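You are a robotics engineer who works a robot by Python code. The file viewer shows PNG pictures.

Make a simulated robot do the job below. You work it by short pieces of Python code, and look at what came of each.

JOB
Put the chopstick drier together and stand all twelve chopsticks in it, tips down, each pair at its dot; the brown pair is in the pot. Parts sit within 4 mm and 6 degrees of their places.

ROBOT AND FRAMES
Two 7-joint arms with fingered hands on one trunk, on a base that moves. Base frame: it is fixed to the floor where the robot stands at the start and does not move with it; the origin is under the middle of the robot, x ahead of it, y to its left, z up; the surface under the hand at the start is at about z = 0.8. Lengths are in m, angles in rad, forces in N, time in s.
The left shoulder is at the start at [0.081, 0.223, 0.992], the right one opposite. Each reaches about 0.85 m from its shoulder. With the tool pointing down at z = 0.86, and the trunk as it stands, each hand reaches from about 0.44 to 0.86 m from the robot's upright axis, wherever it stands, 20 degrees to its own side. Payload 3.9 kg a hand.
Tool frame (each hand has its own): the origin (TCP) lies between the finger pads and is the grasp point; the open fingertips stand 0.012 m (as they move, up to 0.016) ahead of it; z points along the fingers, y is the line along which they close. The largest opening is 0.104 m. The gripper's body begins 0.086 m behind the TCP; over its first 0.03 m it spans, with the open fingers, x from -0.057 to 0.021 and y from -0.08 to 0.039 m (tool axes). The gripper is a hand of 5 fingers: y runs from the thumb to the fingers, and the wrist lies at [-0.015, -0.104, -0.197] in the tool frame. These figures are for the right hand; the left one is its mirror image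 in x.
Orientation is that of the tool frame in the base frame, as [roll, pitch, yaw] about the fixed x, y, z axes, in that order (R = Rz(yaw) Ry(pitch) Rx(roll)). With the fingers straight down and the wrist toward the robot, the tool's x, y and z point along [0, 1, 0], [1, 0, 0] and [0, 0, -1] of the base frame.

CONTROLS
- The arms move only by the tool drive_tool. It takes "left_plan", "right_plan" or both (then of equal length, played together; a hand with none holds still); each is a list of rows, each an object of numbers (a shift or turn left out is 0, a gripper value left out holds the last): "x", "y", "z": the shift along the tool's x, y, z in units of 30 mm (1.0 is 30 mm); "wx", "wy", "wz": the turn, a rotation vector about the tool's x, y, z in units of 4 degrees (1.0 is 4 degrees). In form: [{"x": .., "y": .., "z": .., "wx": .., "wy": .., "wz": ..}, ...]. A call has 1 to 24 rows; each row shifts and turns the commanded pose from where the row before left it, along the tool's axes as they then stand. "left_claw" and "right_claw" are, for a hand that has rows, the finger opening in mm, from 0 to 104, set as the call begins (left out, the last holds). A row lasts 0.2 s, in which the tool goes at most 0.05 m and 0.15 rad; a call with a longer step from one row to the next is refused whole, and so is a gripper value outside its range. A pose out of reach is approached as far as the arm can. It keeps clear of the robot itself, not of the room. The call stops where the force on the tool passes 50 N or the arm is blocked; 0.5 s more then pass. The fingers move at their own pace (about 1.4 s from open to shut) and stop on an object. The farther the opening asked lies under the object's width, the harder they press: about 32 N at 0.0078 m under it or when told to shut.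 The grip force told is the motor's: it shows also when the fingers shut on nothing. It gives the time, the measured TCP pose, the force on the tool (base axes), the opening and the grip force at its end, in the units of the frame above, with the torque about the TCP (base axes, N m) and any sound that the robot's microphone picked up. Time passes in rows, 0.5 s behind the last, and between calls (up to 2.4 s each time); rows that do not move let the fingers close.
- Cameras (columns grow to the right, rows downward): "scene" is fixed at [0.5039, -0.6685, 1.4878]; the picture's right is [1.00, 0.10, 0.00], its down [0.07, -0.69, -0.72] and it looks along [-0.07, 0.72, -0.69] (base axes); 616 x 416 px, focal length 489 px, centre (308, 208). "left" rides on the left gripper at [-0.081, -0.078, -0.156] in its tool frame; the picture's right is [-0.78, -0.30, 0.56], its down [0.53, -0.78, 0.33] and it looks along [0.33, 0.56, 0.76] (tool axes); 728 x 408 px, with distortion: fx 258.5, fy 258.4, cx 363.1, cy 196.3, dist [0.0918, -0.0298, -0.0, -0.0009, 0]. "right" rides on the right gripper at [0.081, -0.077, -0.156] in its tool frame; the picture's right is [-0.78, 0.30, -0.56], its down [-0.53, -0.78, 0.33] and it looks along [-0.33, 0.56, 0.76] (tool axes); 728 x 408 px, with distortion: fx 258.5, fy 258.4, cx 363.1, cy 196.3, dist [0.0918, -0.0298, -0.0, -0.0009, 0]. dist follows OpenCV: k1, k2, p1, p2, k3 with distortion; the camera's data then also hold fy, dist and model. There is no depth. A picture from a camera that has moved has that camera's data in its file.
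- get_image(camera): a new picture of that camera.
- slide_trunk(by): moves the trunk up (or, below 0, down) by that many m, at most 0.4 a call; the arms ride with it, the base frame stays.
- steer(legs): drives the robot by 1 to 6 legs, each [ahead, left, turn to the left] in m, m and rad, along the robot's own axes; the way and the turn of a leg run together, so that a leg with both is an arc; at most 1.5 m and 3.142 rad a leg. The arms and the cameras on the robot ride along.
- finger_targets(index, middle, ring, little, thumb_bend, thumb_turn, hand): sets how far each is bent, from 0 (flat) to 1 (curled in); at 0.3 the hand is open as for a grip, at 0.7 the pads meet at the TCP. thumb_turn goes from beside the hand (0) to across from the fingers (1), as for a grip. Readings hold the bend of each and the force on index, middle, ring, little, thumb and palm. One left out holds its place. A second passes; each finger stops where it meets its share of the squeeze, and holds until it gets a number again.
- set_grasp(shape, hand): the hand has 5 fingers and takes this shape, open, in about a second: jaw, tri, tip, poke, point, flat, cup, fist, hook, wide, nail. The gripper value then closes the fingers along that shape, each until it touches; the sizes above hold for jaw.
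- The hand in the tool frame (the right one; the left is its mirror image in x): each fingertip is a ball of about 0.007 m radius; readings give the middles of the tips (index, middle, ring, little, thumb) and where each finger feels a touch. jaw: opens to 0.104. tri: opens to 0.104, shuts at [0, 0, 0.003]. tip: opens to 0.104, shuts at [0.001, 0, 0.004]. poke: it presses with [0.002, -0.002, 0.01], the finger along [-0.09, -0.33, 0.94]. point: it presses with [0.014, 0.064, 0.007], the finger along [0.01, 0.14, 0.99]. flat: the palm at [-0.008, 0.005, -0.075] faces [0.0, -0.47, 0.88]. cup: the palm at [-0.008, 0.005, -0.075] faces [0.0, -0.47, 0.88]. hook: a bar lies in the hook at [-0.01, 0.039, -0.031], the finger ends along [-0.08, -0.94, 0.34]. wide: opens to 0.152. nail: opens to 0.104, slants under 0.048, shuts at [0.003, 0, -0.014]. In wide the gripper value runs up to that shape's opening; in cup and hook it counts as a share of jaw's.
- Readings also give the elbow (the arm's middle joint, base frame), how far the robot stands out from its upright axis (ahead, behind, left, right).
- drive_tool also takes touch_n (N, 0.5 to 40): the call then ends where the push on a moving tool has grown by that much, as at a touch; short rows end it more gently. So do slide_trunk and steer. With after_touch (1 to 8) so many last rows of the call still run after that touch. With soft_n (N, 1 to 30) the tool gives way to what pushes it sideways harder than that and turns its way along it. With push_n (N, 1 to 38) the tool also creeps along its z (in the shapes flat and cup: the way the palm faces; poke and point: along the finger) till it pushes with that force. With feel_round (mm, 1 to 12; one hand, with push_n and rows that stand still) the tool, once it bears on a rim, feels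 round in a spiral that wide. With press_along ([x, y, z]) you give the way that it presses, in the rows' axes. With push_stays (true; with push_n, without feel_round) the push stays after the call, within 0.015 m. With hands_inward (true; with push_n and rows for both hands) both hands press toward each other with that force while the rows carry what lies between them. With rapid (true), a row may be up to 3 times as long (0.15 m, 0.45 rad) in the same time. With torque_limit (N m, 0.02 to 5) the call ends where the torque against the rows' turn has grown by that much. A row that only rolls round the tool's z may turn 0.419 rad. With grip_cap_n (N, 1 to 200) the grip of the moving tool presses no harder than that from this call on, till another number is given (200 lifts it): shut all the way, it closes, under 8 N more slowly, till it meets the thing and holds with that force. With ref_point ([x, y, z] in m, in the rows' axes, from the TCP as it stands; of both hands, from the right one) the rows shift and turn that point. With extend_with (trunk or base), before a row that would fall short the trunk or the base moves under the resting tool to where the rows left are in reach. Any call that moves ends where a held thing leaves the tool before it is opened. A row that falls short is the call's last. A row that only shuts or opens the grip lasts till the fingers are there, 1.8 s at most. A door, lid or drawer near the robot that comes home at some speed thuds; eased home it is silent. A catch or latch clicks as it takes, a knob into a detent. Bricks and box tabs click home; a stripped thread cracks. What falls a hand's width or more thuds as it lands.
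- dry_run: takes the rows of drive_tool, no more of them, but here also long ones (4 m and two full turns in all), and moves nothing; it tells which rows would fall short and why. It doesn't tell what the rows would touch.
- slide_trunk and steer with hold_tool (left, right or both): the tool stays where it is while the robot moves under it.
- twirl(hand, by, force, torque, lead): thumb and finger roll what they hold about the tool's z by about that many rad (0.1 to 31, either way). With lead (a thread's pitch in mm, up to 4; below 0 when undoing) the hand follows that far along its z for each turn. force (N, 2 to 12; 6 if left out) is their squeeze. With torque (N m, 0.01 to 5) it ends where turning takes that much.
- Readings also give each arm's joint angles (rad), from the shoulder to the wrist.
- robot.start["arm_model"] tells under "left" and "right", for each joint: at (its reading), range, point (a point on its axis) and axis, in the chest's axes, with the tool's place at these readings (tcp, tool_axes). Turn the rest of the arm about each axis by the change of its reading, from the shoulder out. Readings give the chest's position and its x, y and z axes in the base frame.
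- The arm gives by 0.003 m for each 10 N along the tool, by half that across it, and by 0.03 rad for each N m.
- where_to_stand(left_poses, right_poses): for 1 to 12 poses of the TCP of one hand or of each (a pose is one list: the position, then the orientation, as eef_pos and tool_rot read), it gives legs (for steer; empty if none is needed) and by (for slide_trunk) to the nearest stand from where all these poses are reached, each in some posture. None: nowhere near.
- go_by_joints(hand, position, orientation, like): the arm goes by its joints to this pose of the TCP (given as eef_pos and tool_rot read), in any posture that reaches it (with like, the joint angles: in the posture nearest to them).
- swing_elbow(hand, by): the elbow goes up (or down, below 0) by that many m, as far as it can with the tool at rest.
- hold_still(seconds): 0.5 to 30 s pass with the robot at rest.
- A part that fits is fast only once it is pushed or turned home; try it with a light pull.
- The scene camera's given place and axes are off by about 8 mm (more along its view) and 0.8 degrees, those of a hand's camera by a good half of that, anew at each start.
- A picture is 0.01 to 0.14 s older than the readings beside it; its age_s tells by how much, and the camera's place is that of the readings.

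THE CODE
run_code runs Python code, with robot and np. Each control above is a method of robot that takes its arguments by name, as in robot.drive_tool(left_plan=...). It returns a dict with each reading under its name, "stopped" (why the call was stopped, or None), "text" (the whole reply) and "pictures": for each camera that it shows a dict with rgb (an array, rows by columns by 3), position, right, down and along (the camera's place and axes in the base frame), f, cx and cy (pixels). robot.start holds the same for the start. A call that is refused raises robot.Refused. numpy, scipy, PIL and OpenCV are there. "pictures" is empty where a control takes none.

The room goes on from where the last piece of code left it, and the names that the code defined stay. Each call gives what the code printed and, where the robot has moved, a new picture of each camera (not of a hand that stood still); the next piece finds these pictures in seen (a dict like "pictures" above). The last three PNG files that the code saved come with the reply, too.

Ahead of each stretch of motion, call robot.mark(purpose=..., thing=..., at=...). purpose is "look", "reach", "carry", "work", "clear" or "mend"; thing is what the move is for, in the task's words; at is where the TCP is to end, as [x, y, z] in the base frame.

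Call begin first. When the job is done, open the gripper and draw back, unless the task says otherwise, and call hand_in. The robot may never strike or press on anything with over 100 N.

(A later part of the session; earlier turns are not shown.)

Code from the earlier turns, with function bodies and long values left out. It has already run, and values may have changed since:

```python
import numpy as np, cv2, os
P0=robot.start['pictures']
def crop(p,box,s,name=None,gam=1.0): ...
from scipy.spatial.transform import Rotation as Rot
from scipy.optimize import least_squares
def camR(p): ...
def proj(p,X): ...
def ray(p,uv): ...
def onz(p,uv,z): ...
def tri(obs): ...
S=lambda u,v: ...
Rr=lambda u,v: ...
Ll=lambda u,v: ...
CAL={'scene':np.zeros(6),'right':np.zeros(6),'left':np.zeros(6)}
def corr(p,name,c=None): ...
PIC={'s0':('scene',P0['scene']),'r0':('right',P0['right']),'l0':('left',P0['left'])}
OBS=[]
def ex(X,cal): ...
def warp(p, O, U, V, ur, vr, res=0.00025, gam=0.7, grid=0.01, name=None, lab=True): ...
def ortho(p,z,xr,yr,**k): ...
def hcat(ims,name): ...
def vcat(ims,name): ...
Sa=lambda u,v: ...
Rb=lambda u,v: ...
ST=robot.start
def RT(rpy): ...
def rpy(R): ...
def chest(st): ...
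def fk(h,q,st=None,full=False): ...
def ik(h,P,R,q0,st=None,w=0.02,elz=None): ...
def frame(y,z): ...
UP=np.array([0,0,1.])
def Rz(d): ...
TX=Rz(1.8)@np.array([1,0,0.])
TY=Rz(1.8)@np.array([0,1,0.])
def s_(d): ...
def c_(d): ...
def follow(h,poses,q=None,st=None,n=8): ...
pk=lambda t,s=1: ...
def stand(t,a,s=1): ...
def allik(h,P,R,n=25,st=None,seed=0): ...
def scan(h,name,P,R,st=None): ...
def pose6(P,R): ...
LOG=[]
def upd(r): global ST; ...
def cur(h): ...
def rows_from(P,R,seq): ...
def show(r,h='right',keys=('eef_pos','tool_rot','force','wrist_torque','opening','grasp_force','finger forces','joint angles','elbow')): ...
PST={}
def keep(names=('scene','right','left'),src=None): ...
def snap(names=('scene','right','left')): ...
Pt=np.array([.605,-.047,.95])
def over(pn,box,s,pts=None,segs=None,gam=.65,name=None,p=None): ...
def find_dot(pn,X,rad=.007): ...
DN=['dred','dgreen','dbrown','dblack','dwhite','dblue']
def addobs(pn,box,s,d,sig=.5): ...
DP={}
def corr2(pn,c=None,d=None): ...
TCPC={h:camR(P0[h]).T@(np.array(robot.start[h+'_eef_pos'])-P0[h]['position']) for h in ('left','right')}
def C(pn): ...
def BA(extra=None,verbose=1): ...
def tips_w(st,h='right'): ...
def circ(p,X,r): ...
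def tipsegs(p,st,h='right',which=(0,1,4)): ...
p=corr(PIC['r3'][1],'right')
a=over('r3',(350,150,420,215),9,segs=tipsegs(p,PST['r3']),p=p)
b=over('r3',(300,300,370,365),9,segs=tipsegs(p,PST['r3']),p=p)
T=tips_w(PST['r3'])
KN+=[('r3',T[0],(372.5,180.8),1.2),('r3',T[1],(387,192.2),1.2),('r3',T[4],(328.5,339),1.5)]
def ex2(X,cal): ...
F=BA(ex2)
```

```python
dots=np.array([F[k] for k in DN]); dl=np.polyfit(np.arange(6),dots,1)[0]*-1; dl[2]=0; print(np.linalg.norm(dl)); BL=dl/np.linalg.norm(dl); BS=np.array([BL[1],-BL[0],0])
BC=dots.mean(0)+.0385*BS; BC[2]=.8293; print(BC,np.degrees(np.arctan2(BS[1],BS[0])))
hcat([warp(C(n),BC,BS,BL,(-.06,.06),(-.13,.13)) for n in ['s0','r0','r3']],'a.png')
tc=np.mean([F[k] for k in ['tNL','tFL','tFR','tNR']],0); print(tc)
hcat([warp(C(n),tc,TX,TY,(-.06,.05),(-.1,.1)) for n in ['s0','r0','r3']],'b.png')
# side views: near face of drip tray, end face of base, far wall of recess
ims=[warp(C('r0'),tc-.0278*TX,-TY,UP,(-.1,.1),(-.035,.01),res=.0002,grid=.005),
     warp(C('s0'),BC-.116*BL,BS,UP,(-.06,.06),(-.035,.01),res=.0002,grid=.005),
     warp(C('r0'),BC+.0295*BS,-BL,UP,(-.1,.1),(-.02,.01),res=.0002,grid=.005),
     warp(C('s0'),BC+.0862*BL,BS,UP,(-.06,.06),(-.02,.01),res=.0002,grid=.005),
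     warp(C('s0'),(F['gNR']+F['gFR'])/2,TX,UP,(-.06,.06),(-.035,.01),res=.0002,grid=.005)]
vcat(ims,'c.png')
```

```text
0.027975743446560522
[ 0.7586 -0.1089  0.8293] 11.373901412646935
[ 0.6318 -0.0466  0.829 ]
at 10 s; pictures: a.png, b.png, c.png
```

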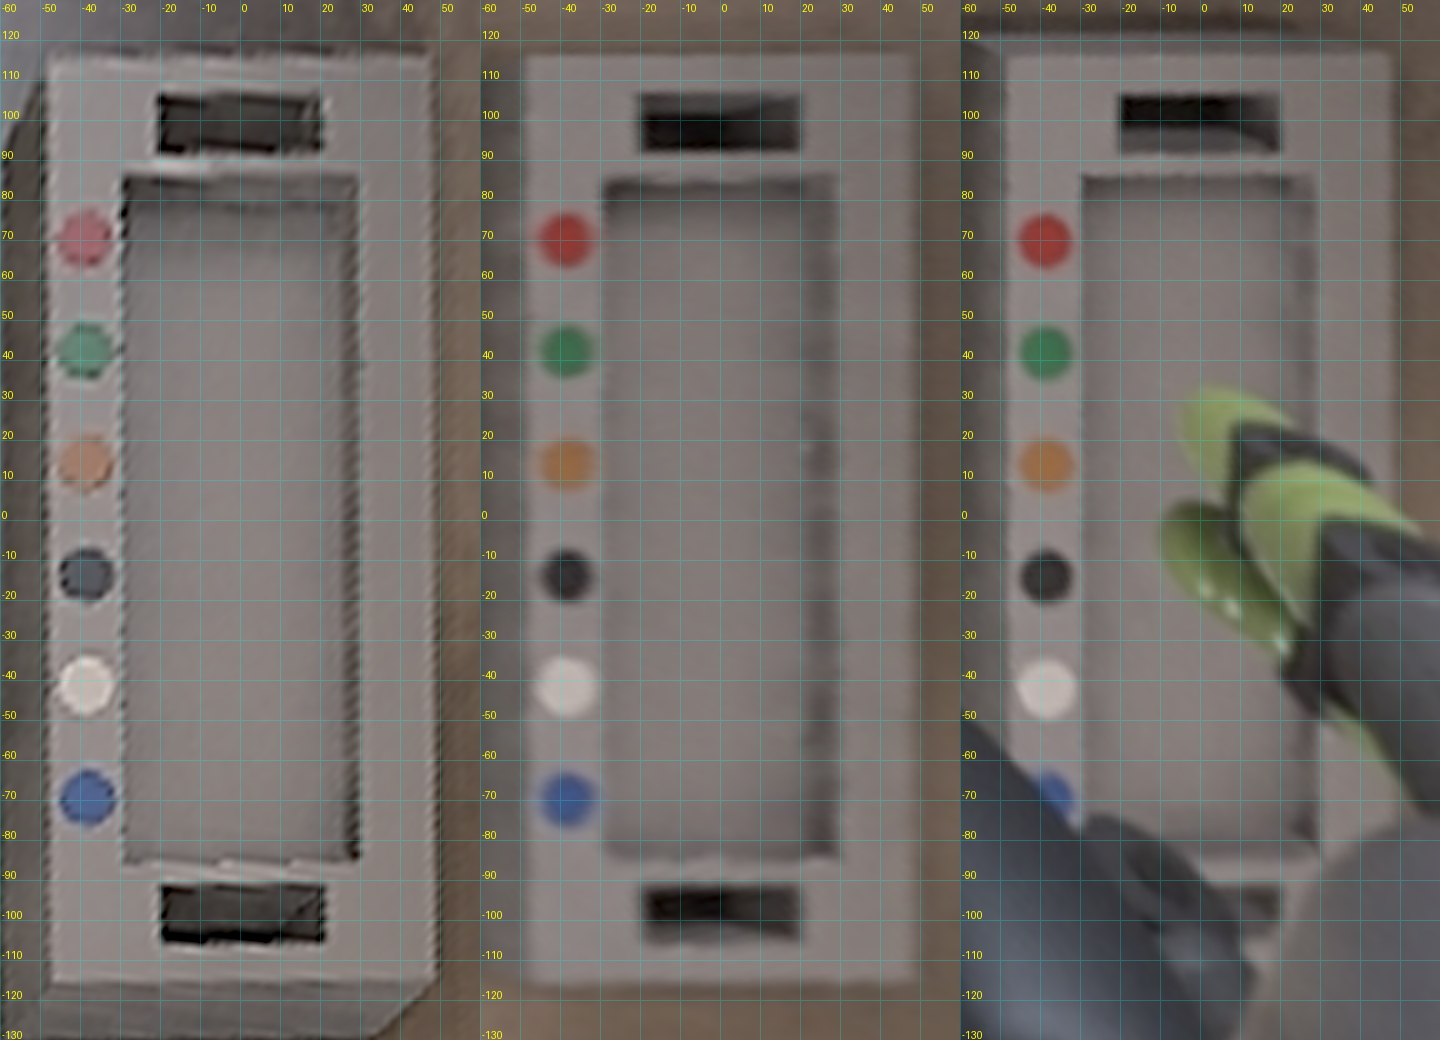

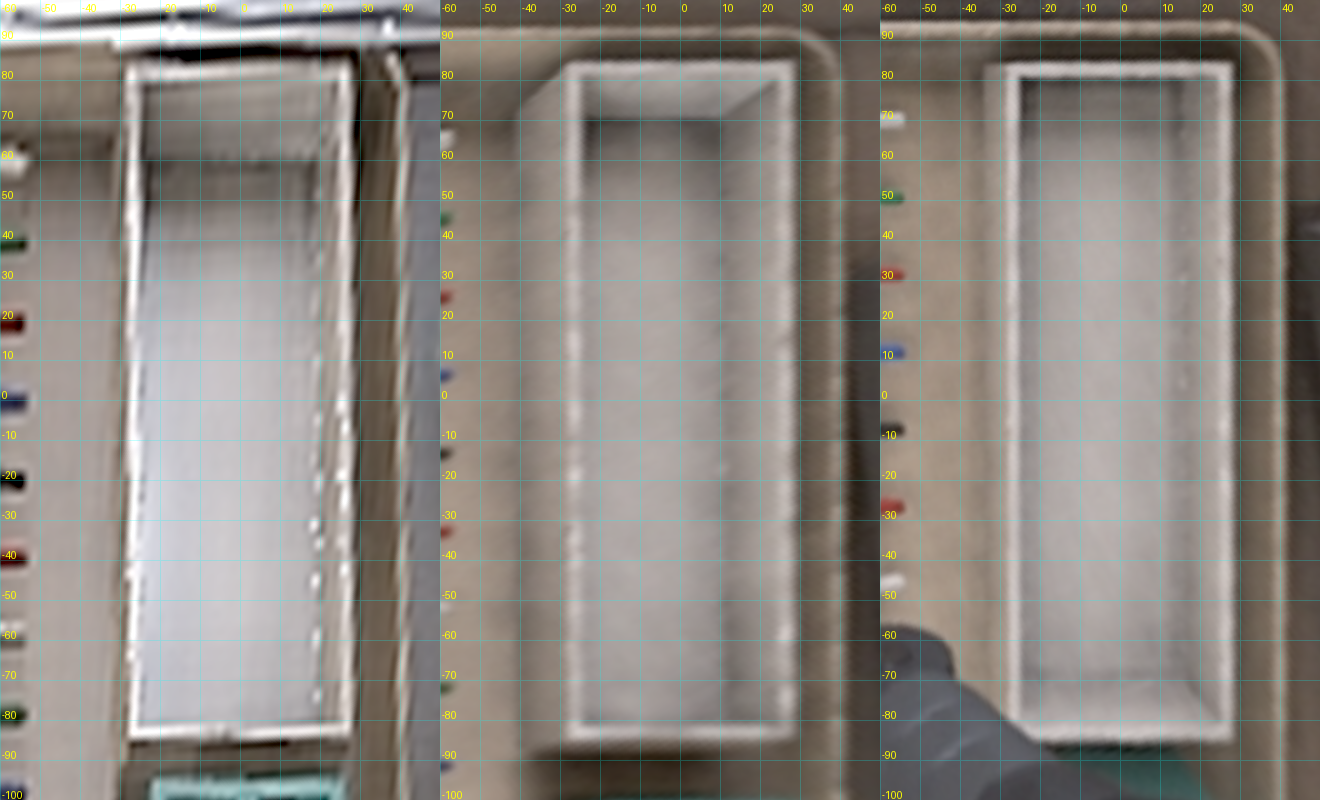

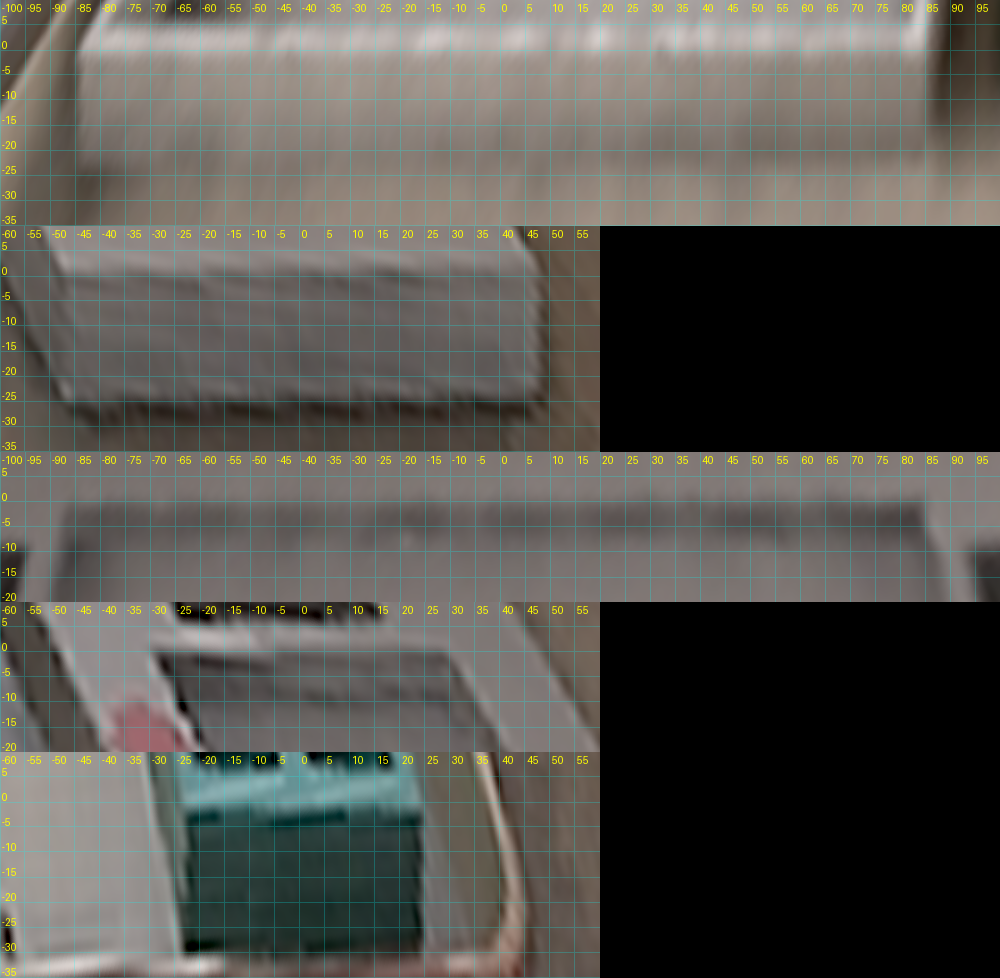

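```python
from scipy.spatial.transform import Slerp
from scipy.ndimage import gaussian_filter1d
def plan(P,R,wps,v=.035,w=.135,blend=.9,vend=None,nmin=1):
    # smooth path through waypoints; time is counted in rows
    Ps=[np.array(P,float)]+[np.array(a[0],float) for a in wps]; Rs=[R]+[a[1] for a in wps]
    vs=[a[2] if len(a)>2 else v for a in wps]
    T=[0.]
    for i in range(len(wps)):
        d=np.linalg.norm(Ps[i+1]-Ps[i]); an=np.linalg.norm(Rot.from_matrix(Rs[i].T@Rs[i+1]).as_rotvec())
        T.append(T[-1]+max(d/vs[i],an/w,1e-3))
    T=np.array(T); pad=1.5*blend; n=max(nmin,int(np.ceil(T[-1]+2*pad*.6)))
    tt=np.arange(-4*blend-1,T[-1]+4*blend+1,.02); tc_=np.clip(tt,0,T[-1])
    pp=np.array([np.interp(tc_,T,np.array(Ps)[:,k]) for k in range(3)]).T
    qq=Slerp(T,Rot.from_matrix(Rs))(tc_).as_quat()
    for i in range(1,len(qq)):
        if qq[i]@qq[i-1]<0: qq[i]*=-1
    if blend>0:
        pp=gaussian_filter1d(pp,blend*.6/.02,axis=0,mode='nearest'); qq=gaussian_filter1d(qq,blend*.6/.02,axis=0,mode='nearest')
    ts=np.linspace(-pad*.6,T[-1]+pad*.6,n+1)[1:]
    out=[(np.array([np.interp(t,tt,pp[:,k]) for k in range(3)]),Rot.from_quat([np.interp(t,tt,qq[:,k]) for k in range(4)]).as_matrix()) for t in ts]
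    out[-1]=(Ps[-1],Rs[-1]); return out
def go(h,wps,claw=None,v=.035,w=.135,blend=.9,dry=False,check=True,nmin=1,tail=0,**kw):
    P,R=cur(h); seq=plan(P,R,wps,v,w,blend,nmin=nmin); rows=rows_from(P,R,seq)+[dict(x=0.)]*tail
    if check or dry:
        k=int(np.ceil(len(seq)/24)); sub=seq[k-1::k]
        if sub[-1] is not seq[-1]: sub=sub[:23]+[seq[-1]]
        t=robot.dry_run(**{h+'_plan':rows_from(P,R,sub)})['text']
        if dry or 'short' in t.split('\n')[0]: 
            print('DRY',len(rows),'rows:',t)
            return None
    nc=int(np.ceil(len(rows)/24)); per=int(np.ceil(len(rows)/nc)); r=None
    for i in range(nc):
        a={h+'_plan':rows[i*per:(i+1)*per]}; a.update(kw)
        if claw is not None and i==0: a[h+'_claw']=claw
        r=upd(robot.drive_tool(**a))
        if r['stopped']: break
    P2,R2=cur(h)
    print('t %.1f rows %d stopped: %s | at'%(r['time'],len(rows),r['stopped']),P2,'err mm',((P2-seq[-1][0])*1000).round(1),'deg',np.degrees(Rot.from_matrix(R2@seq[-1][1].T).as_rotvec()).round(2),'F',r[h+'_force'],'open',r[h+'_opening'],'grip',r[h+'_grasp_force'])
    return r
def grip(h,claw,n=1,**kw):
    r=upd(robot.drive_tool(**{h+'_plan':[dict(x=0.)]*n,h+'_claw':claw},**kw))
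    print('t %.1f stopped: %s open'%(r['time'],r['stopped']),r[h+'_opening'],'grip',r[h+'_grasp_force'],'ff',r[h+'_finger forces'],'F',r[h+'_force'],'\n  tips',[r[h+'_fingertips'][i] for i in (0,1,4)],{k:v for k,v in r.items() if 'touch' in k or 'sound' in k or 'hear' in k})
    return r
BC=BC-.0002*BS+.0004*BL
Gt=tc-.0267*TX; Gt[2]=.8265; Rt=frame(TX,-UP)
go('right',[(Gt+.025*UP,Rt)],dry=True)
r=go('right',[(Gt+.025*UP,Rt)],claw=14,v=.016); print(r['text'])
```

```text
DRY 5 rows: every row is in reach
right fingertips at the last pose, as now bent (base frame): [[0.664, -0.037, 0.849], [0.666, -0.054, 0.848], [0.6, -0.072, 0.907], [0.599, -0.084, 0.913], [0.546, -0.049, 0.85]]
t 11.6 rows 8 stopped: None | at [ 0.6055 -0.0477  0.8535] err mm [ 0.4 -0.2  2. ] deg [ 0.01 -0.32  0.1 ] F [-0.2, -0.2, -0.3] open 0.0134 grip 0.0
time: 11.6
left_eef_pos: [0.5083, 0.1208, 1.1606]
left_tool_rot: [-3.139, 0.001, 1.569]
left_force: [-1.0, 0.4, -0.9]
left_wrist_torque: [0.0, 0.05, -0.01]
left_opening: 0.1038
left_grasp_force: 0.0
left_shape: jaw
left_bend: [0.3, 0.3, 0.3, 0.3, 0.3, 0.97]
left_finger forces: [0.0, 0.1, 0.0, 0.1, 0.0, 0.1]
left_fingertips: [[-0.0062, 0.0577, 0.0033], [0.011, 0.0588, 0.0046], [0.0281, 0.0596, 0.0003], [0.044, 0.057, -0.0188], [-0.0005, -0.0587, 0.0021]]
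left_joint angles: [1.808, 0.55, -0.949, 1.904, 1.264, -2.016, 1.154]
left_elbow: [0.3734, 0.3794, 1.1813]
right_eef_pos: [0.6055, -0.0477, 0.8535]
right_tool_rot: [3.136, 0.0, 1.604]
right_force: [-0.2, -0.2, -0.3]
right_wrist_torque: [0.01, 0.0, 0.01]
right_opening: 0.0134
right_grasp_force: 0.0
right_shape: tri
right_bend: [0.68, 0.67, 0.96, 0.97, 0.65, 1.0]
right_finger forces: [0.1, 0.0, 0.0, 0.1, 0.1, 0.0]
right_fingertips: [[0.0079, 0.0109, 0.0038], [-0.0087, 0.0113, 0.0029], [-0.0245, -0.0072, -0.0558], [-0.0367, -0.0067, -0.0623], [0.0001, -0.0109, 0.0021]]
right_joint angles: [1.281, 0.433, -1.332, 1.716, 0.648, -1.443, 1.192]
right_elbow: [0.3777, -0.342, 1.0206]
right joints allow a turn about the tool's z of: [2.269, -2.618]
trunk travel left (down, up): [-0.245, 0.146]
robot x, y, heading: [0.0577, -0.0031, 0.004]
stands out: [0.6, 0.396, 0.456, 0.41]
chest position: [0.0549, 0.0012, 1.1283]
chest axes: [[0.9967, -0.0001, -0.0808], [0.0, 1.0, -0.0003], [0.0808, 0.0003, 0.9967]]
at 12 s; pictures: scene, right
```

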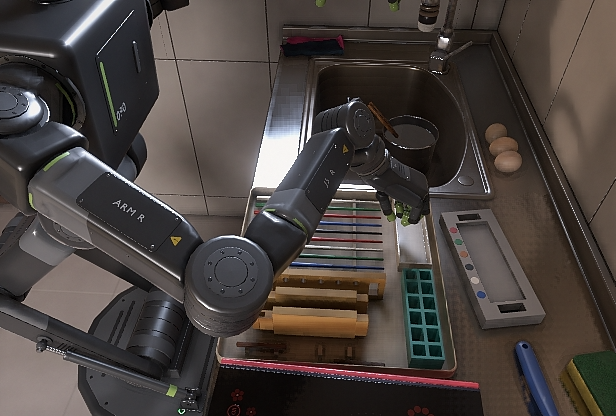

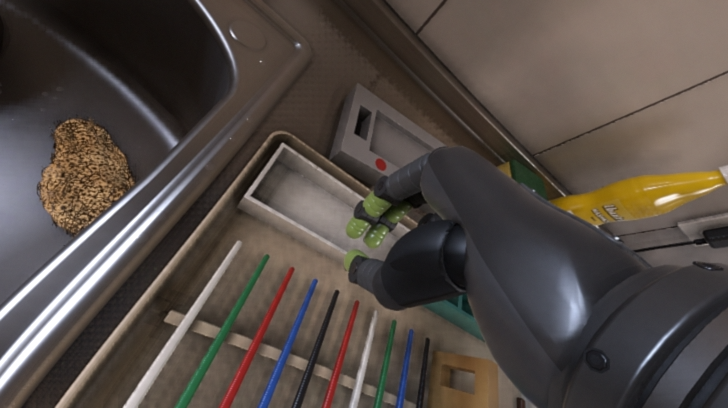

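```python
r=robot.get_image(camera='right'); print(r['text'])
keep(('scene','right'))
```

```text
taken
kept ['s4', 'r4']
at 12 s; pictures: none, as the robot has not moved
```

```python
def rect(c,U,V,a,b):
    q=[c+s*a*U+t*b*V for s,t in ((-1,-1),(1,-1),(1,1),(-1,1))]; return [(q[i],q[(i+1)%4]) for i in range(4)]
p=corr(PIC['r4'][1],'right')
over('r4',(225,70,450,320),5,pts=F,segs=tipsegs(p,PST['r4'])+rect(tc,TX,TY,.028,.0845),p=p,name='a.png')
over('s4',(360,150,450,240),10,segs=tipsegs(C('s4'),PST['s4']),name='b.png');
```

```text
at 12 s; pictures: a.png, b.png
```

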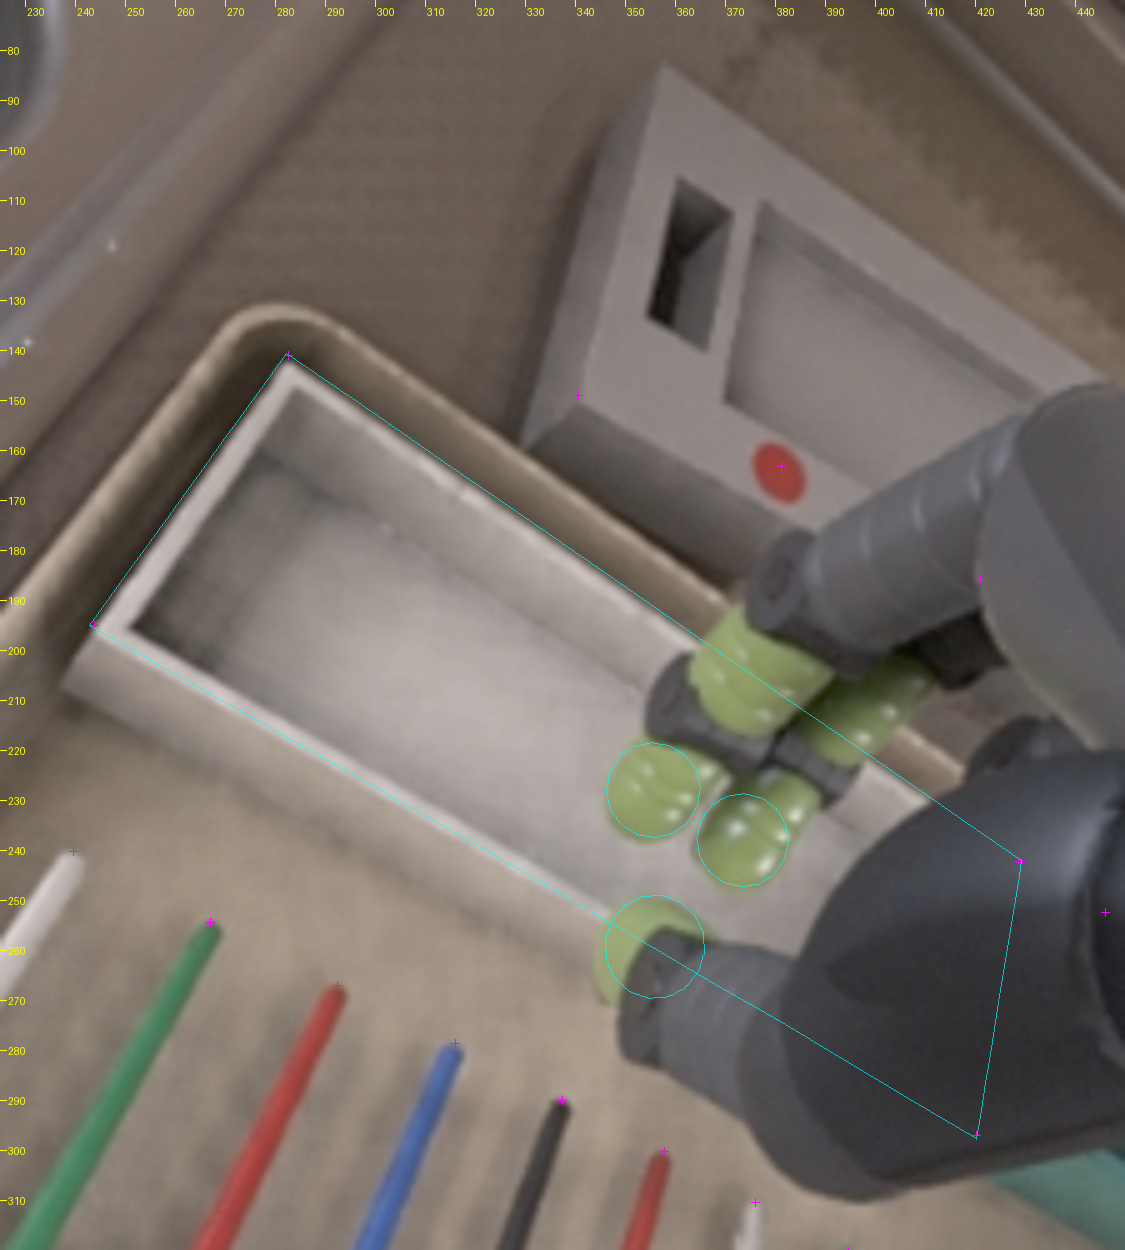

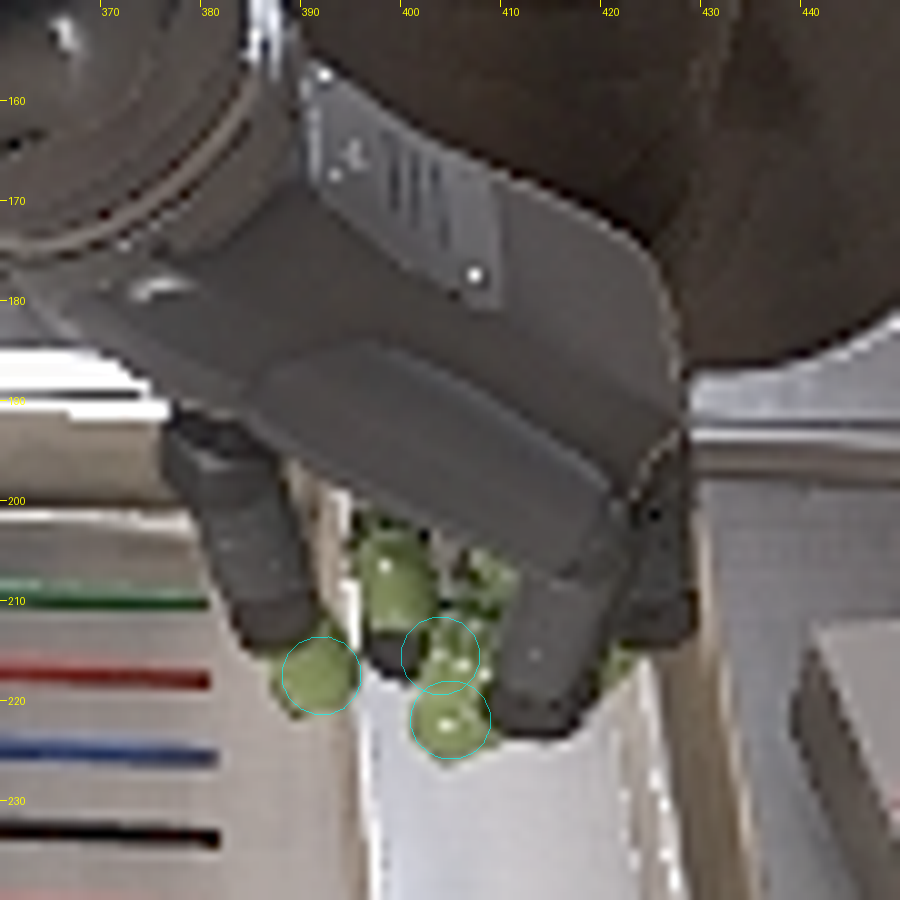

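```python
Gt=tc-.0272*TX; Gt[2]=.8258
r=go('right',[(Gt,Rt)],v=.008,touch_n=4)
if not r['stopped']:
    r=grip('right',0,grip_cap_n=20); print(r['text'])
```

```text
t 13.3 rows 6 stopped: None | at [ 0.6066 -0.0474  0.8241] err mm [ 2.   0.1 -1.7] deg [-0.05 -0.15 -0.41] F [0.7, -0.1, -0.2] open 0.0142 grip 0.0
t 14.5 stopped: None open 0.0 grip 19.9 ff [8.5, 7.1, 0.0, 0.0, 15.7, 0.1] F [0.9, 0.2, -0.8] 
  tips [[0.0098, 0.0046, 0.005], [-0.0093, 0.0046, 0.0035], [0.0004, -0.0077, 0.003]] {'right_touch': [[0.0091, -0.0005, 0.0033], [-0.0091, 0.0006, 0.0034], None, None, [0.0003, -0.0026, 0.0027]]}
time: 14.5
left_eef_pos: [0.5084, 0.1208, 1.1605]
left_tool_rot: [-3.139, 0.001, 1.571]
left_force: [0.4, -0.4, -0.2]
left_mean force: [-0.02, 0.2, -0.03]
left_wrist_torque: [-0.04, 0.0, -0.03]
left_opening: 0.1038
left_grasp_force: 0.0
left_shape: jaw
left_bend: [0.3, 0.3, 0.3, 0.3, 0.3, 0.97]
left_finger forces: [0.1, 0.0, 0.0, 0.0, 0.1, 0.1]
left_fingertips: [[-0.0062, 0.0577, 0.0033], [0.011, 0.0588, 0.0046], [0.0281, 0.0596, 0.0003], [0.044, 0.057, -0.0188], [-0.0005, -0.0587, 0.0021]]
left_joint angles: [1.806, 0.55, -0.949, 1.906, 1.262, -2.014, 1.154]
left_elbow: [0.3734, 0.3794, 1.1813]
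right_eef_pos: [0.6065, -0.0476, 0.824]
right_tool_rot: [3.139, 0.001, 1.595]
right_force: [0.9, 0.2, -0.8]
right_mean force: [0.15, -0.05, 0.18]
right_wrist_torque: [-0.02, -0.02, -0.01]
right_opening: 0.0
right_grasp_force: 19.9
right_shape: tri
right_bend: [0.7, 0.7, 0.97, 0.97, 0.7, 1.0]
right_finger forces: [8.5, 7.1, 0.0, 0.0, 15.7, 0.1]
right_fingertips: [[0.0098, 0.0046, 0.005], [-0.0093, 0.0046, 0.0035], [-0.0243, -0.0067, -0.0574], [-0.0362, -0.0079, -0.0635], [0.0004, -0.0077, 0.003]]
right_touch: [[0.0091, -0.0005, 0.0033], [-0.0091, 0.0006, 0.0034], -, -, [0.0003, -0.0026, 0.0027]]
right_joint angles: [1.243, 0.428, -1.367, 1.688, 0.602, -1.398, 1.218]
right_elbow: [0.3787, -0.3413, 1.0113]
right joints allow a turn about the tool's z of: [2.094, -2.443]
trunk travel left (down, up): [-0.245, 0.146]
robot x, y, heading: [0.0577, -0.0031, 0.004]
stands out: [0.594, 0.395, 0.456, 0.408]
chest position: [0.0548, 0.0011, 1.1288]
chest axes: [[0.9968, -0.0001, -0.0804], [0.0001, 1.0, -0.0003], [0.0804, 0.0003, 0.9968]]
at 14 s; pictures: scene, right
```

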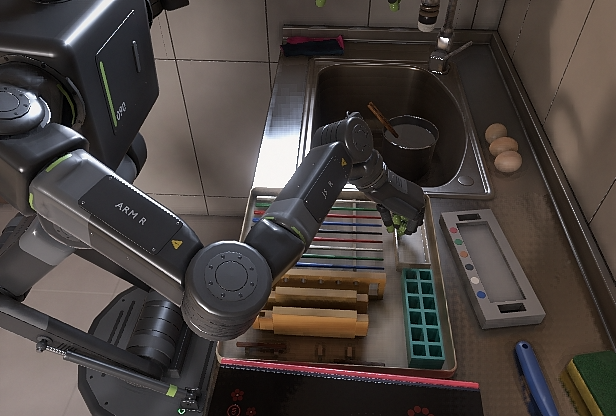

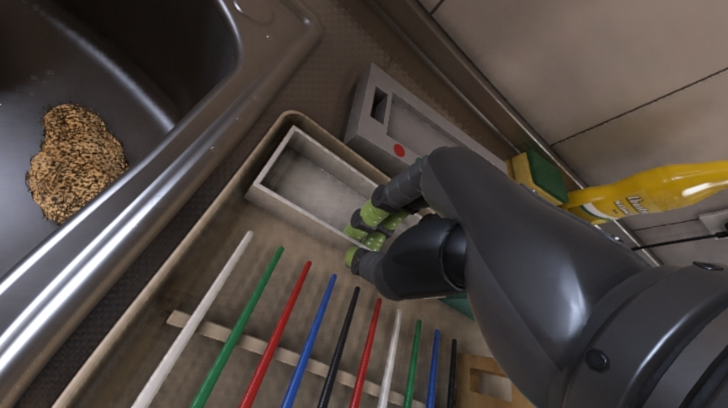

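```python
keep(('scene','right'))
def meas(st,h='right'): return np.array(st[h+'_eef_pos'],float),RT(st[h+'_tool_rot'])
def comp(c,m,t):
    return c[0]+c[1]@m[1].T@(t[0]-m[0]), c[1]@m[1].T@t[1]
L=[l for l in LOG if l['time']>9]
G1=tc-.0267*TX; G1[2]=.8515
c=comp((Pt,Rt),meas(L[0]),(G1,Rt)); print(c[0],rpy(c[1]),L[1]['right_eef_pos'],L[1]['right_tool_rot'])
c=comp(c,meas(L[1]),(Gt,Rt)); print(c[0],rpy(c[1]),L[2]['right_eef_pos'],L[2]['right_tool_rot'])
CMD={'right':c,'left':meas(ST,'left')}
def go(h,wps,claw=None,v=.035,w=.135,blend=.9,dry=False,check=True,nmin=1,tail=0,**kw):
    P,R=CMD[h]; seq=plan(P,R,wps,v,w,blend,nmin=nmin); rows=rows_from(P,R,seq)+[dict(x=0.)]*tail
    if check or dry:
        k=int(np.ceil(len(seq)/24)); sub=seq[k-1::k]
        if sub[-1] is not seq[-1]: sub=sub[:23]+[seq[-1]]
        t=robot.dry_run(**{h+'_plan':rows_from(P,R,sub)})['text']
        if dry or 'short' in t.split('\n')[0]: 
            print('DRY',len(rows),'rows:',t.split('\n')[0])
            return None
    nc=int(np.ceil(len(rows)/24)); per=int(np.ceil(len(rows)/nc)); r=None
    for i in range(nc):
        a={h+'_plan':rows[i*per:(i+1)*per]}; a.update(kw)
        if claw is not None and i==0: a[h+'_claw']=claw
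        r=upd(robot.drive_tool(**a))
        if r['stopped']: break
    P2,R2=cur(h)
    CMD[h]=(P2,R2) if (r['stopped'] or 'soft_n' in kw or 'push_n' in kw) else seq[-1]
    print('t %.1f rows %d stopped: %s | at'%(r['time'],len(rows),r['stopped']),P2,'err mm',((P2-seq[-1][0])*1000).round(1),'deg',np.degrees(Rot.from_matrix(R2@seq[-1][1].T).as_rotvec()).round(2),'F',r[h+'_force'],'open',r[h+'_opening'],'ff',r[h+'_finger forces'],'q',np.round(r[h+'_joint angles'],2),'elbow',r[h+'_elbow'])
    ex_=[l for l in r['text'].split('\n') if any(s in l.lower() for s in ('sound','heard','click','thud','short','left the','slid'))]
    if ex_: print('   !!',ex_)
    return r
Pg,Rg=CMD['right']
Rp=Rz(np.degrees(np.arctan2(BS[1],BS[0]))-1.8)@Rg
off=Rg.T@(tc-Pg); print(off)
Pp=BC-Rp@off; Pp[2]=Pg[2]+.031
robot.mark(purpose='carry',thing='drip tray',at=(Pp-.015*UP).tolist())
r=go('right',[(Pg+.045*UP,Rg,.02),(Pp+.014*UP,Rp,.03),(Pp,Rp,.012)])
print(r['right_touch'])
```

```text
kept ['s5', 'r5']
[ 0.6063 -0.047   0.8522] [ 3.137  -0.001   1.6004] [0.6055, -0.0477, 0.8535] [3.136, 0.0, 1.604]
[ 0.6054 -0.0467  0.8245] [-3.1406 -0.001   1.5986] [0.6066, -0.0474, 0.8241] [3.139, 0.001, 1.595]
[-0.0007  0.0264 -0.0045]
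t 16.9 rows 10 stopped: None | at [ 0.7322 -0.1136  0.8559] err mm [-0.1 -0.6  0.4] deg [ 0.13 -0.07  0.01] F [-0.4, -1.2, -0.8] open 0.0 ff [12.1, 9.5, 0.0, 0.0, 22.3, 0.0] q [ 1.36  0.4  -1.29  1.16  0.92 -1.06  0.61] elbow [0.388, -0.3341, 1.0438]
[[0.0129, -0.0014, 0.0028], [-0.0076, 0.0011, 0.0038], None, None, [0.0017, -0.0028, 0.0042]]
at 17 s; pictures: scene, right
```

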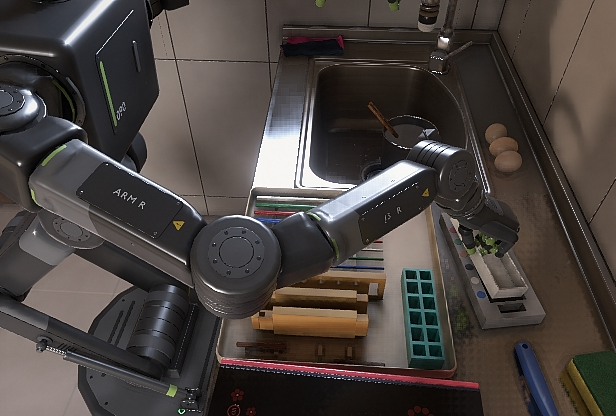

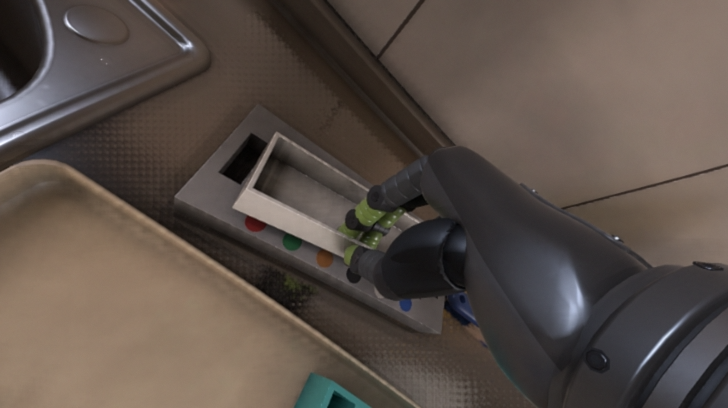

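```python
keep(('scene','right')); snap(('left',))
def boxsegs(c,R,hx,hy,z0,z1):
    a=rect(c+R[:,2]*z0,R[:,0],R[:,1],hx,hy); b=rect(c+R[:,2]*z1,R[:,0],R[:,1],hx,hy)
    return a+b+[(u[0],v[0]) for u,v in zip(a,b)]
RB=np.c_[BS,BL,UP]
P,R=cur('right'); c0=P+R@off
sg=boxsegs(c0,RB,.028,.0845,0,-.022)
print(ST['right_fingertips'])
over('r6',(165,90,460,345),5,pts=F,segs=sg,name='a.png')
over('s6',(435,195,555,335),9,pts=F,segs=sg,name='b.png')
over('l3',(440,30,620,180),7,pts=F,segs=sg,name='c.png');
```

```text
kept ['s6', 'r6']
kept ['l3']
[[0.0127, 0.0026, 0.0035], [-0.0057, 0.006, 0.0041], [-0.0253, -0.0047, -0.0656], [-0.0378, -0.0055, -0.0697], [0.001, -0.0072, 0.0034]]
at 17 s; pictures: a.png, b.png, c.png
```

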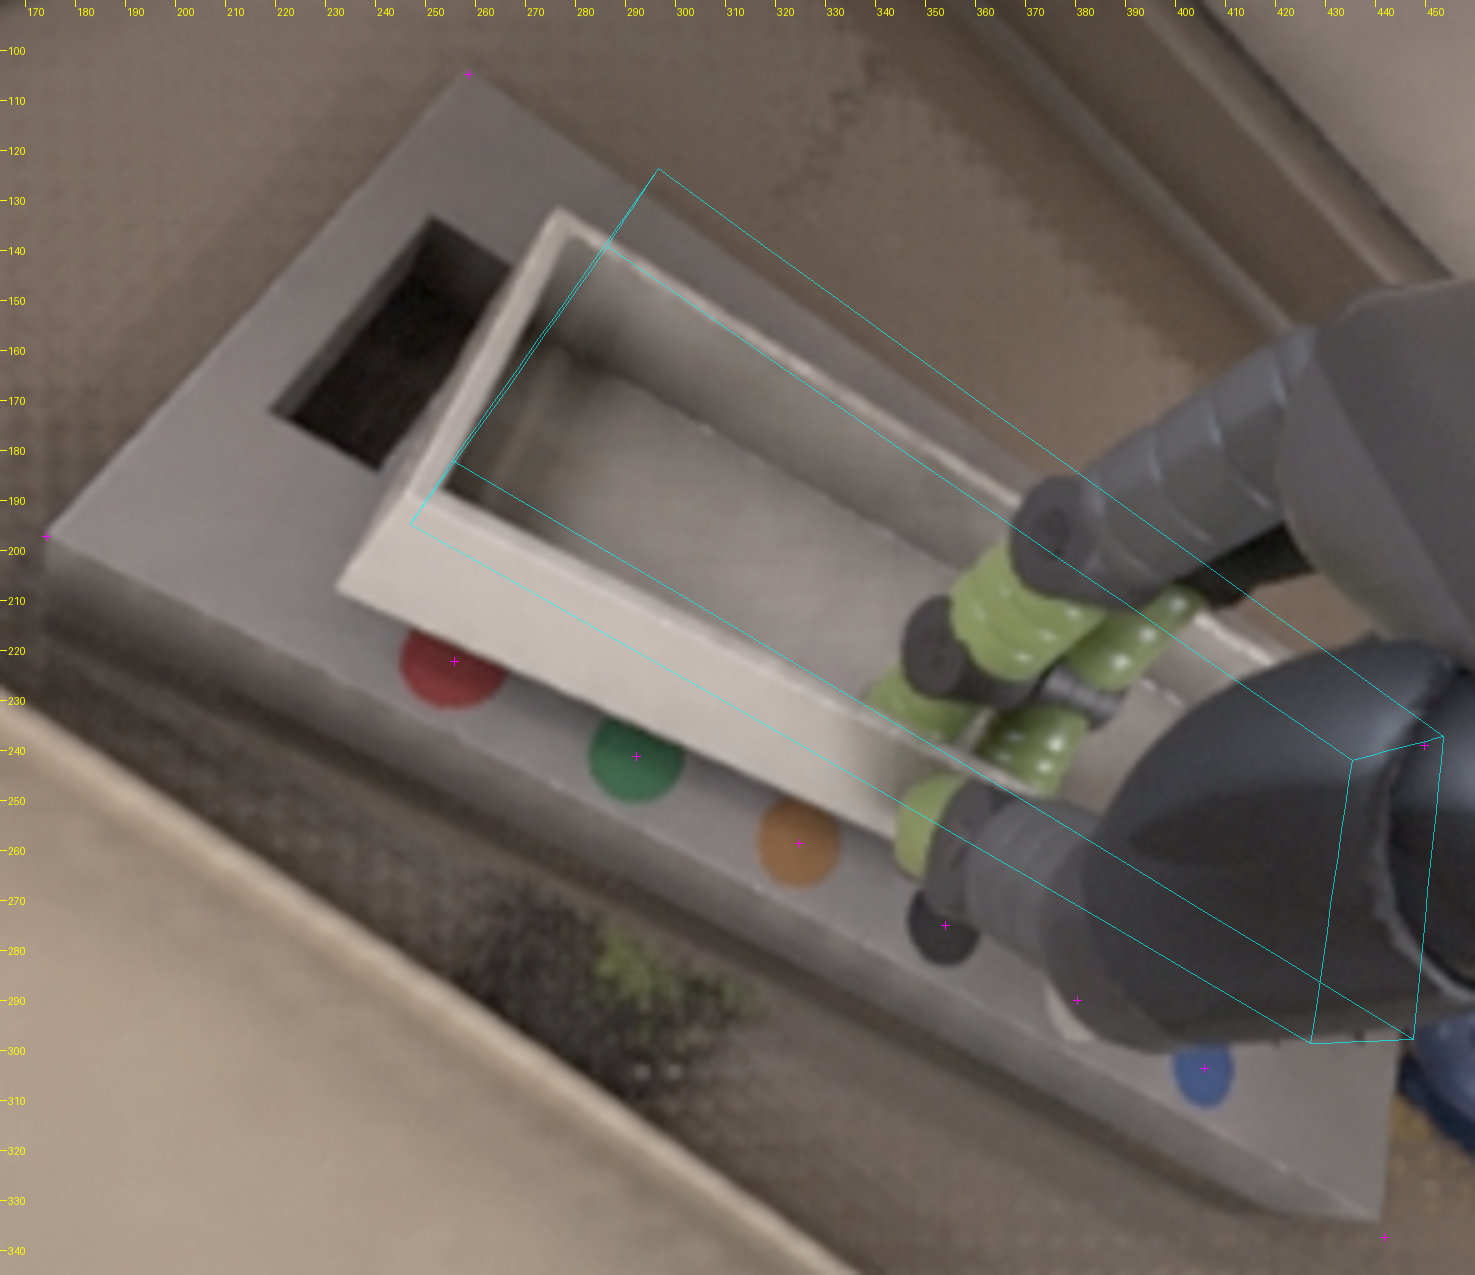

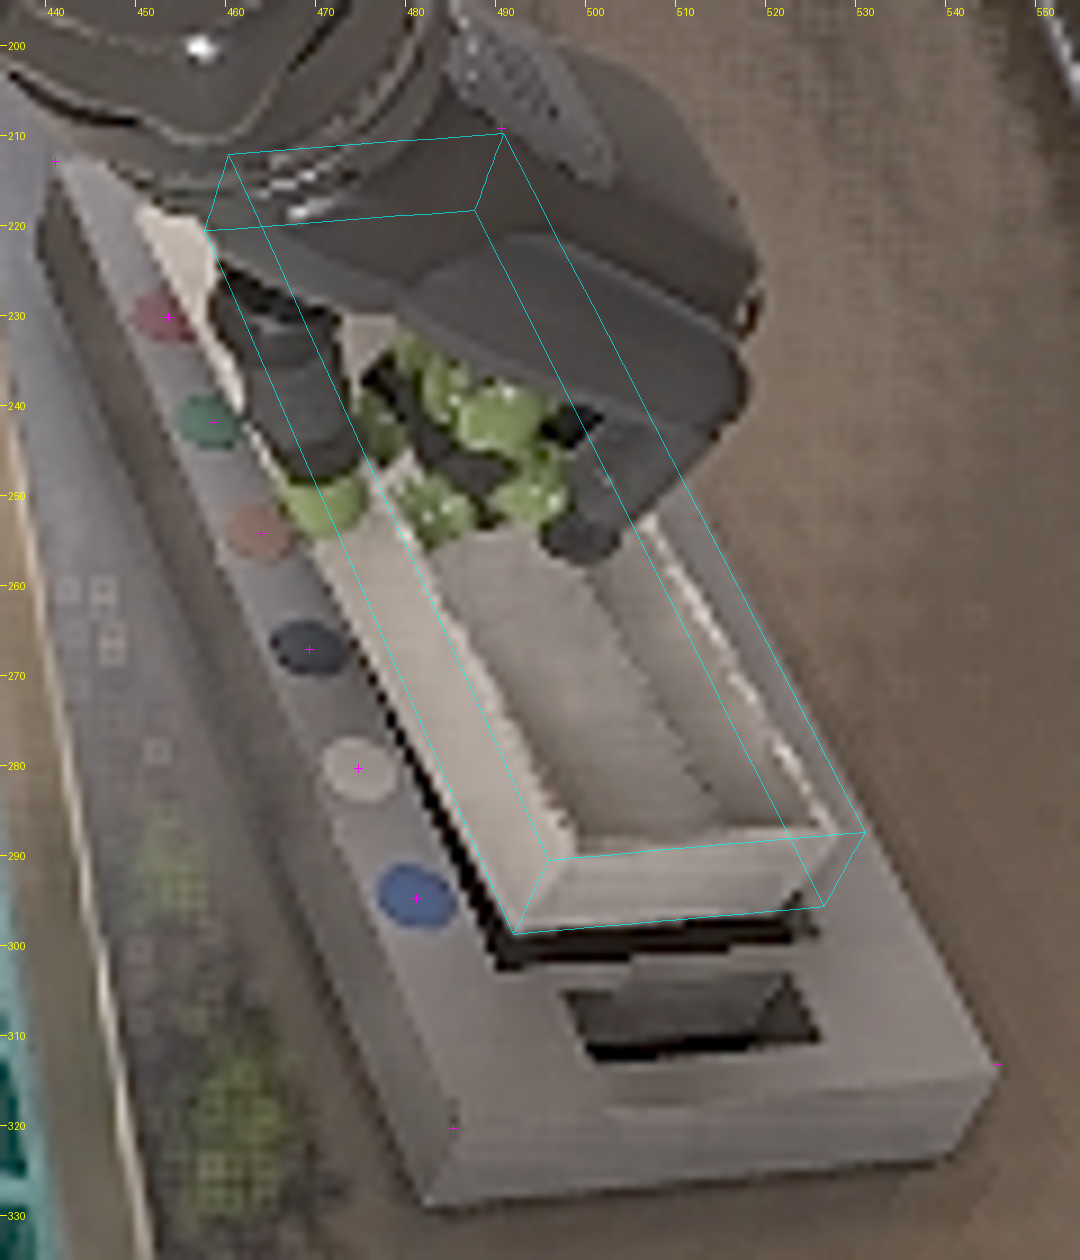

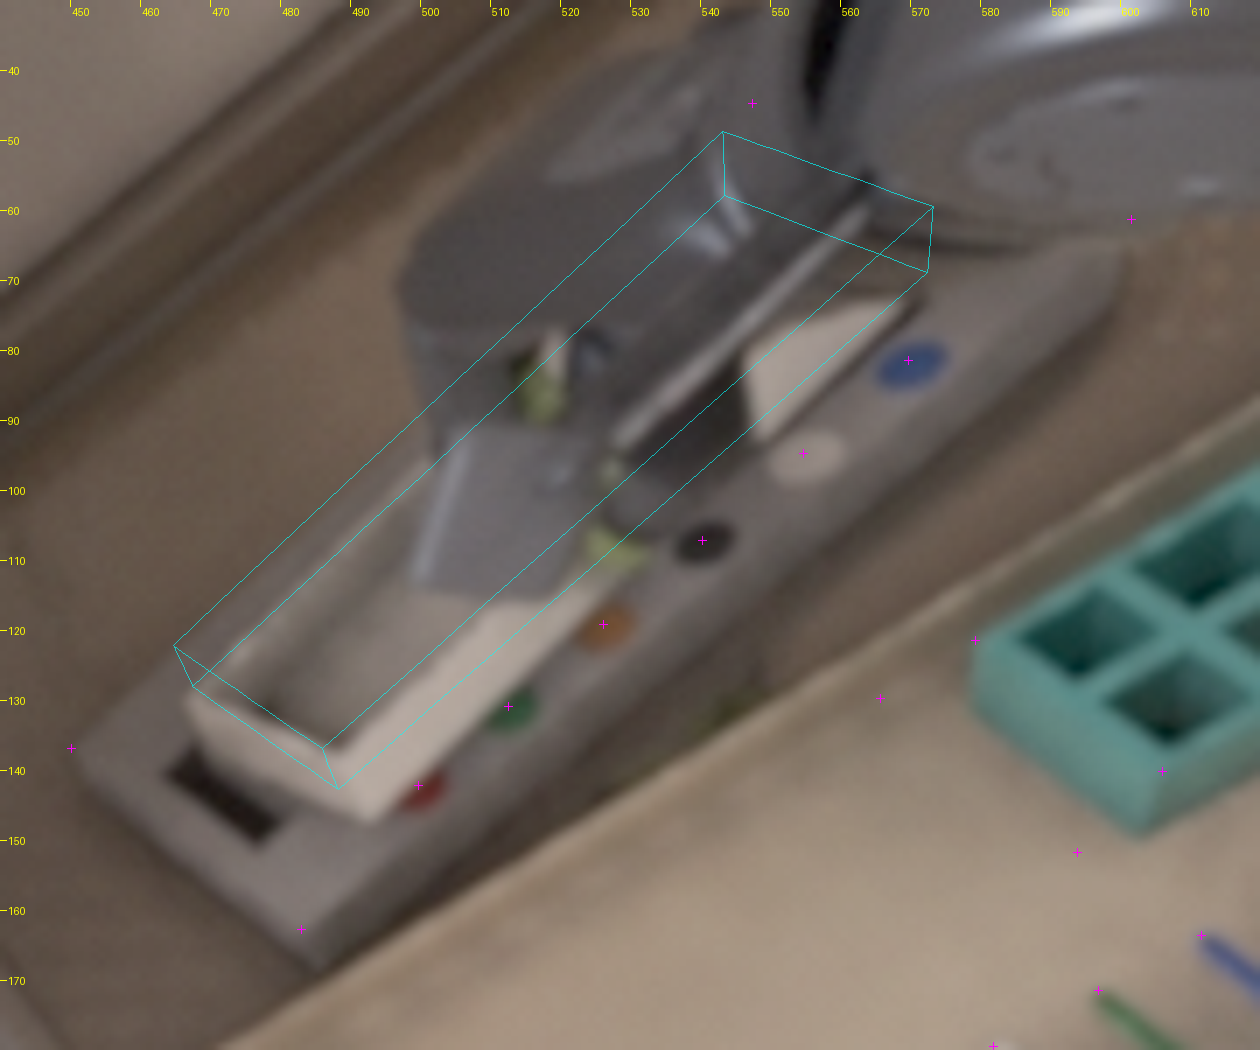

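```python
def px(box,s): return lambda u,v:np.array([box[0]+u/s,box[1]+v/s])
def fitpose(c0,R0,pts=(),lines=(),prior=(.01,.3),extra=None,verbose=True):
    # pts: (cam, model point, uv, sigma); lines: (cam, A, B, uv, sigma)
    def pose(x): return c0+x[:3],Rot.from_rotvec(x[3:6]).as_matrix()@R0
    def f(x,raw=False):
        c,R=pose(x); r=[]
        for p,M,uv,s in pts: r+=list((proj(p,c+R@np.array(M))[0]-uv)/(1 if raw else s))
        for p,A,B,uv,s in lines:
            A=c+R@np.array(A); B=c+R@np.array(B); n=np.cross(A-p['position'],B-p['position']); n/=np.linalg.norm(n)
            r.append(n@ray(p,uv)*p['f']/(1 if raw else s))
        if raw: return np.array(r)
        r+=list(x[:3]/prior[0])+list(x[3:6]/prior[1])
        if extra: r+=list(extra(c,R))
        return np.array(r)
    r=least_squares(f,np.zeros(6),x_scale=.01,loss='soft_l1',f_scale=2)
    sd=np.sqrt(np.diag(np.linalg.inv(r.jac.T@r.jac)))
    if verbose: print('res',f(r.x,True).round(1),'\nsd mm',(sd[:3]*1000).round(2),'deg',np.degrees(sd[3:]).round(2))
    return pose(r.x)
def inB(c,R=None,O=None):
    d=(RB.T@(c-(BC if O is None else O))*1000).round(1)
    return d if R is None else (d,np.degrees(Rot.from_matrix(RB.T@R).as_rotvec()).round(2))
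a=px((165,90),5); b=px((435,195),9); l=px((440,30),7); X,Y,Z=.028,.0845,-.022
r6,s6,l3=C('r6'),C('s6'),C('l3')
ct,Rtr=fitpose(c0,RB,pts=[(r6,(X,Y,0),a(557,207),.5),(r6,(-X,Y,0),a(410,492),.7),(r6,(-X,Y,Z),a(336,587),.5),
  (s6,(-X,-Y,0),b(563,850),.7),(s6,(-X,-Y,Z),b(513,933),.5),(s6,(X,-Y,0),b(843,828),.7),(l3,(-X,Y,Z),l(370,822),.7)],
  lines=[(r6,(-X,Y,Z),(-X,-Y,Z),a(893,838),.5),(r6,(X,Y,0),(X,-Y,0),a(1020,497),.5),(r6,(X,Y,0),(X,-Y,0),a(1275,660),.5),(s6,(-X,Y,Z),(-X,-Y,Z),b(137,222),.5),(s6,(-X,Y,Z),(-X,-Y,Z),b(360,640),.5)])
print(inB(ct,Rtr))
for s in ((1,1),(1,-1),(-1,1),(-1,-1)): print(s,inB(ct+Rtr@np.array([s[0]*X,s[1]*Y,Z])))
sg=boxsegs(ct,Rtr,X,Y,0,Z)
over('r6',(165,90,460,345),4,segs=sg+rect(BC+.099*BL,BS,BL,.0203,.0075),name='a.png')
over('s6',(435,195,555,335),7,segs=sg+rect(BC,BS,BL,.0295,.086)+rect(BC-.099*BL,BS,BL,.0203,.0075),name='b.png');
```

```text
res [ 0.4 -0.1 -1.2  0.7 -0.  -0.   1.4  0.4  0.  -0.9  0.1  1.3 -0.5 -1.2 -0.1 -0.3 -0.   0.9  0.4] 
sd mm [0.44 0.25 0.93] deg [0.46 0.84 0.34]
(array([-2.4,  4.7, 26.5]), array([ 2.46, 12.48,  5.85]))
(1, 1) [11.8 92.4  3.6]
(1, -1) [ 28.1 -75.6  -5.4]
(-1, 1) [-42.6  86.4  15.6]
(-1, -1) [-26.3 -81.5   6.5]
at 17 s; pictures: a.png, b.png
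```

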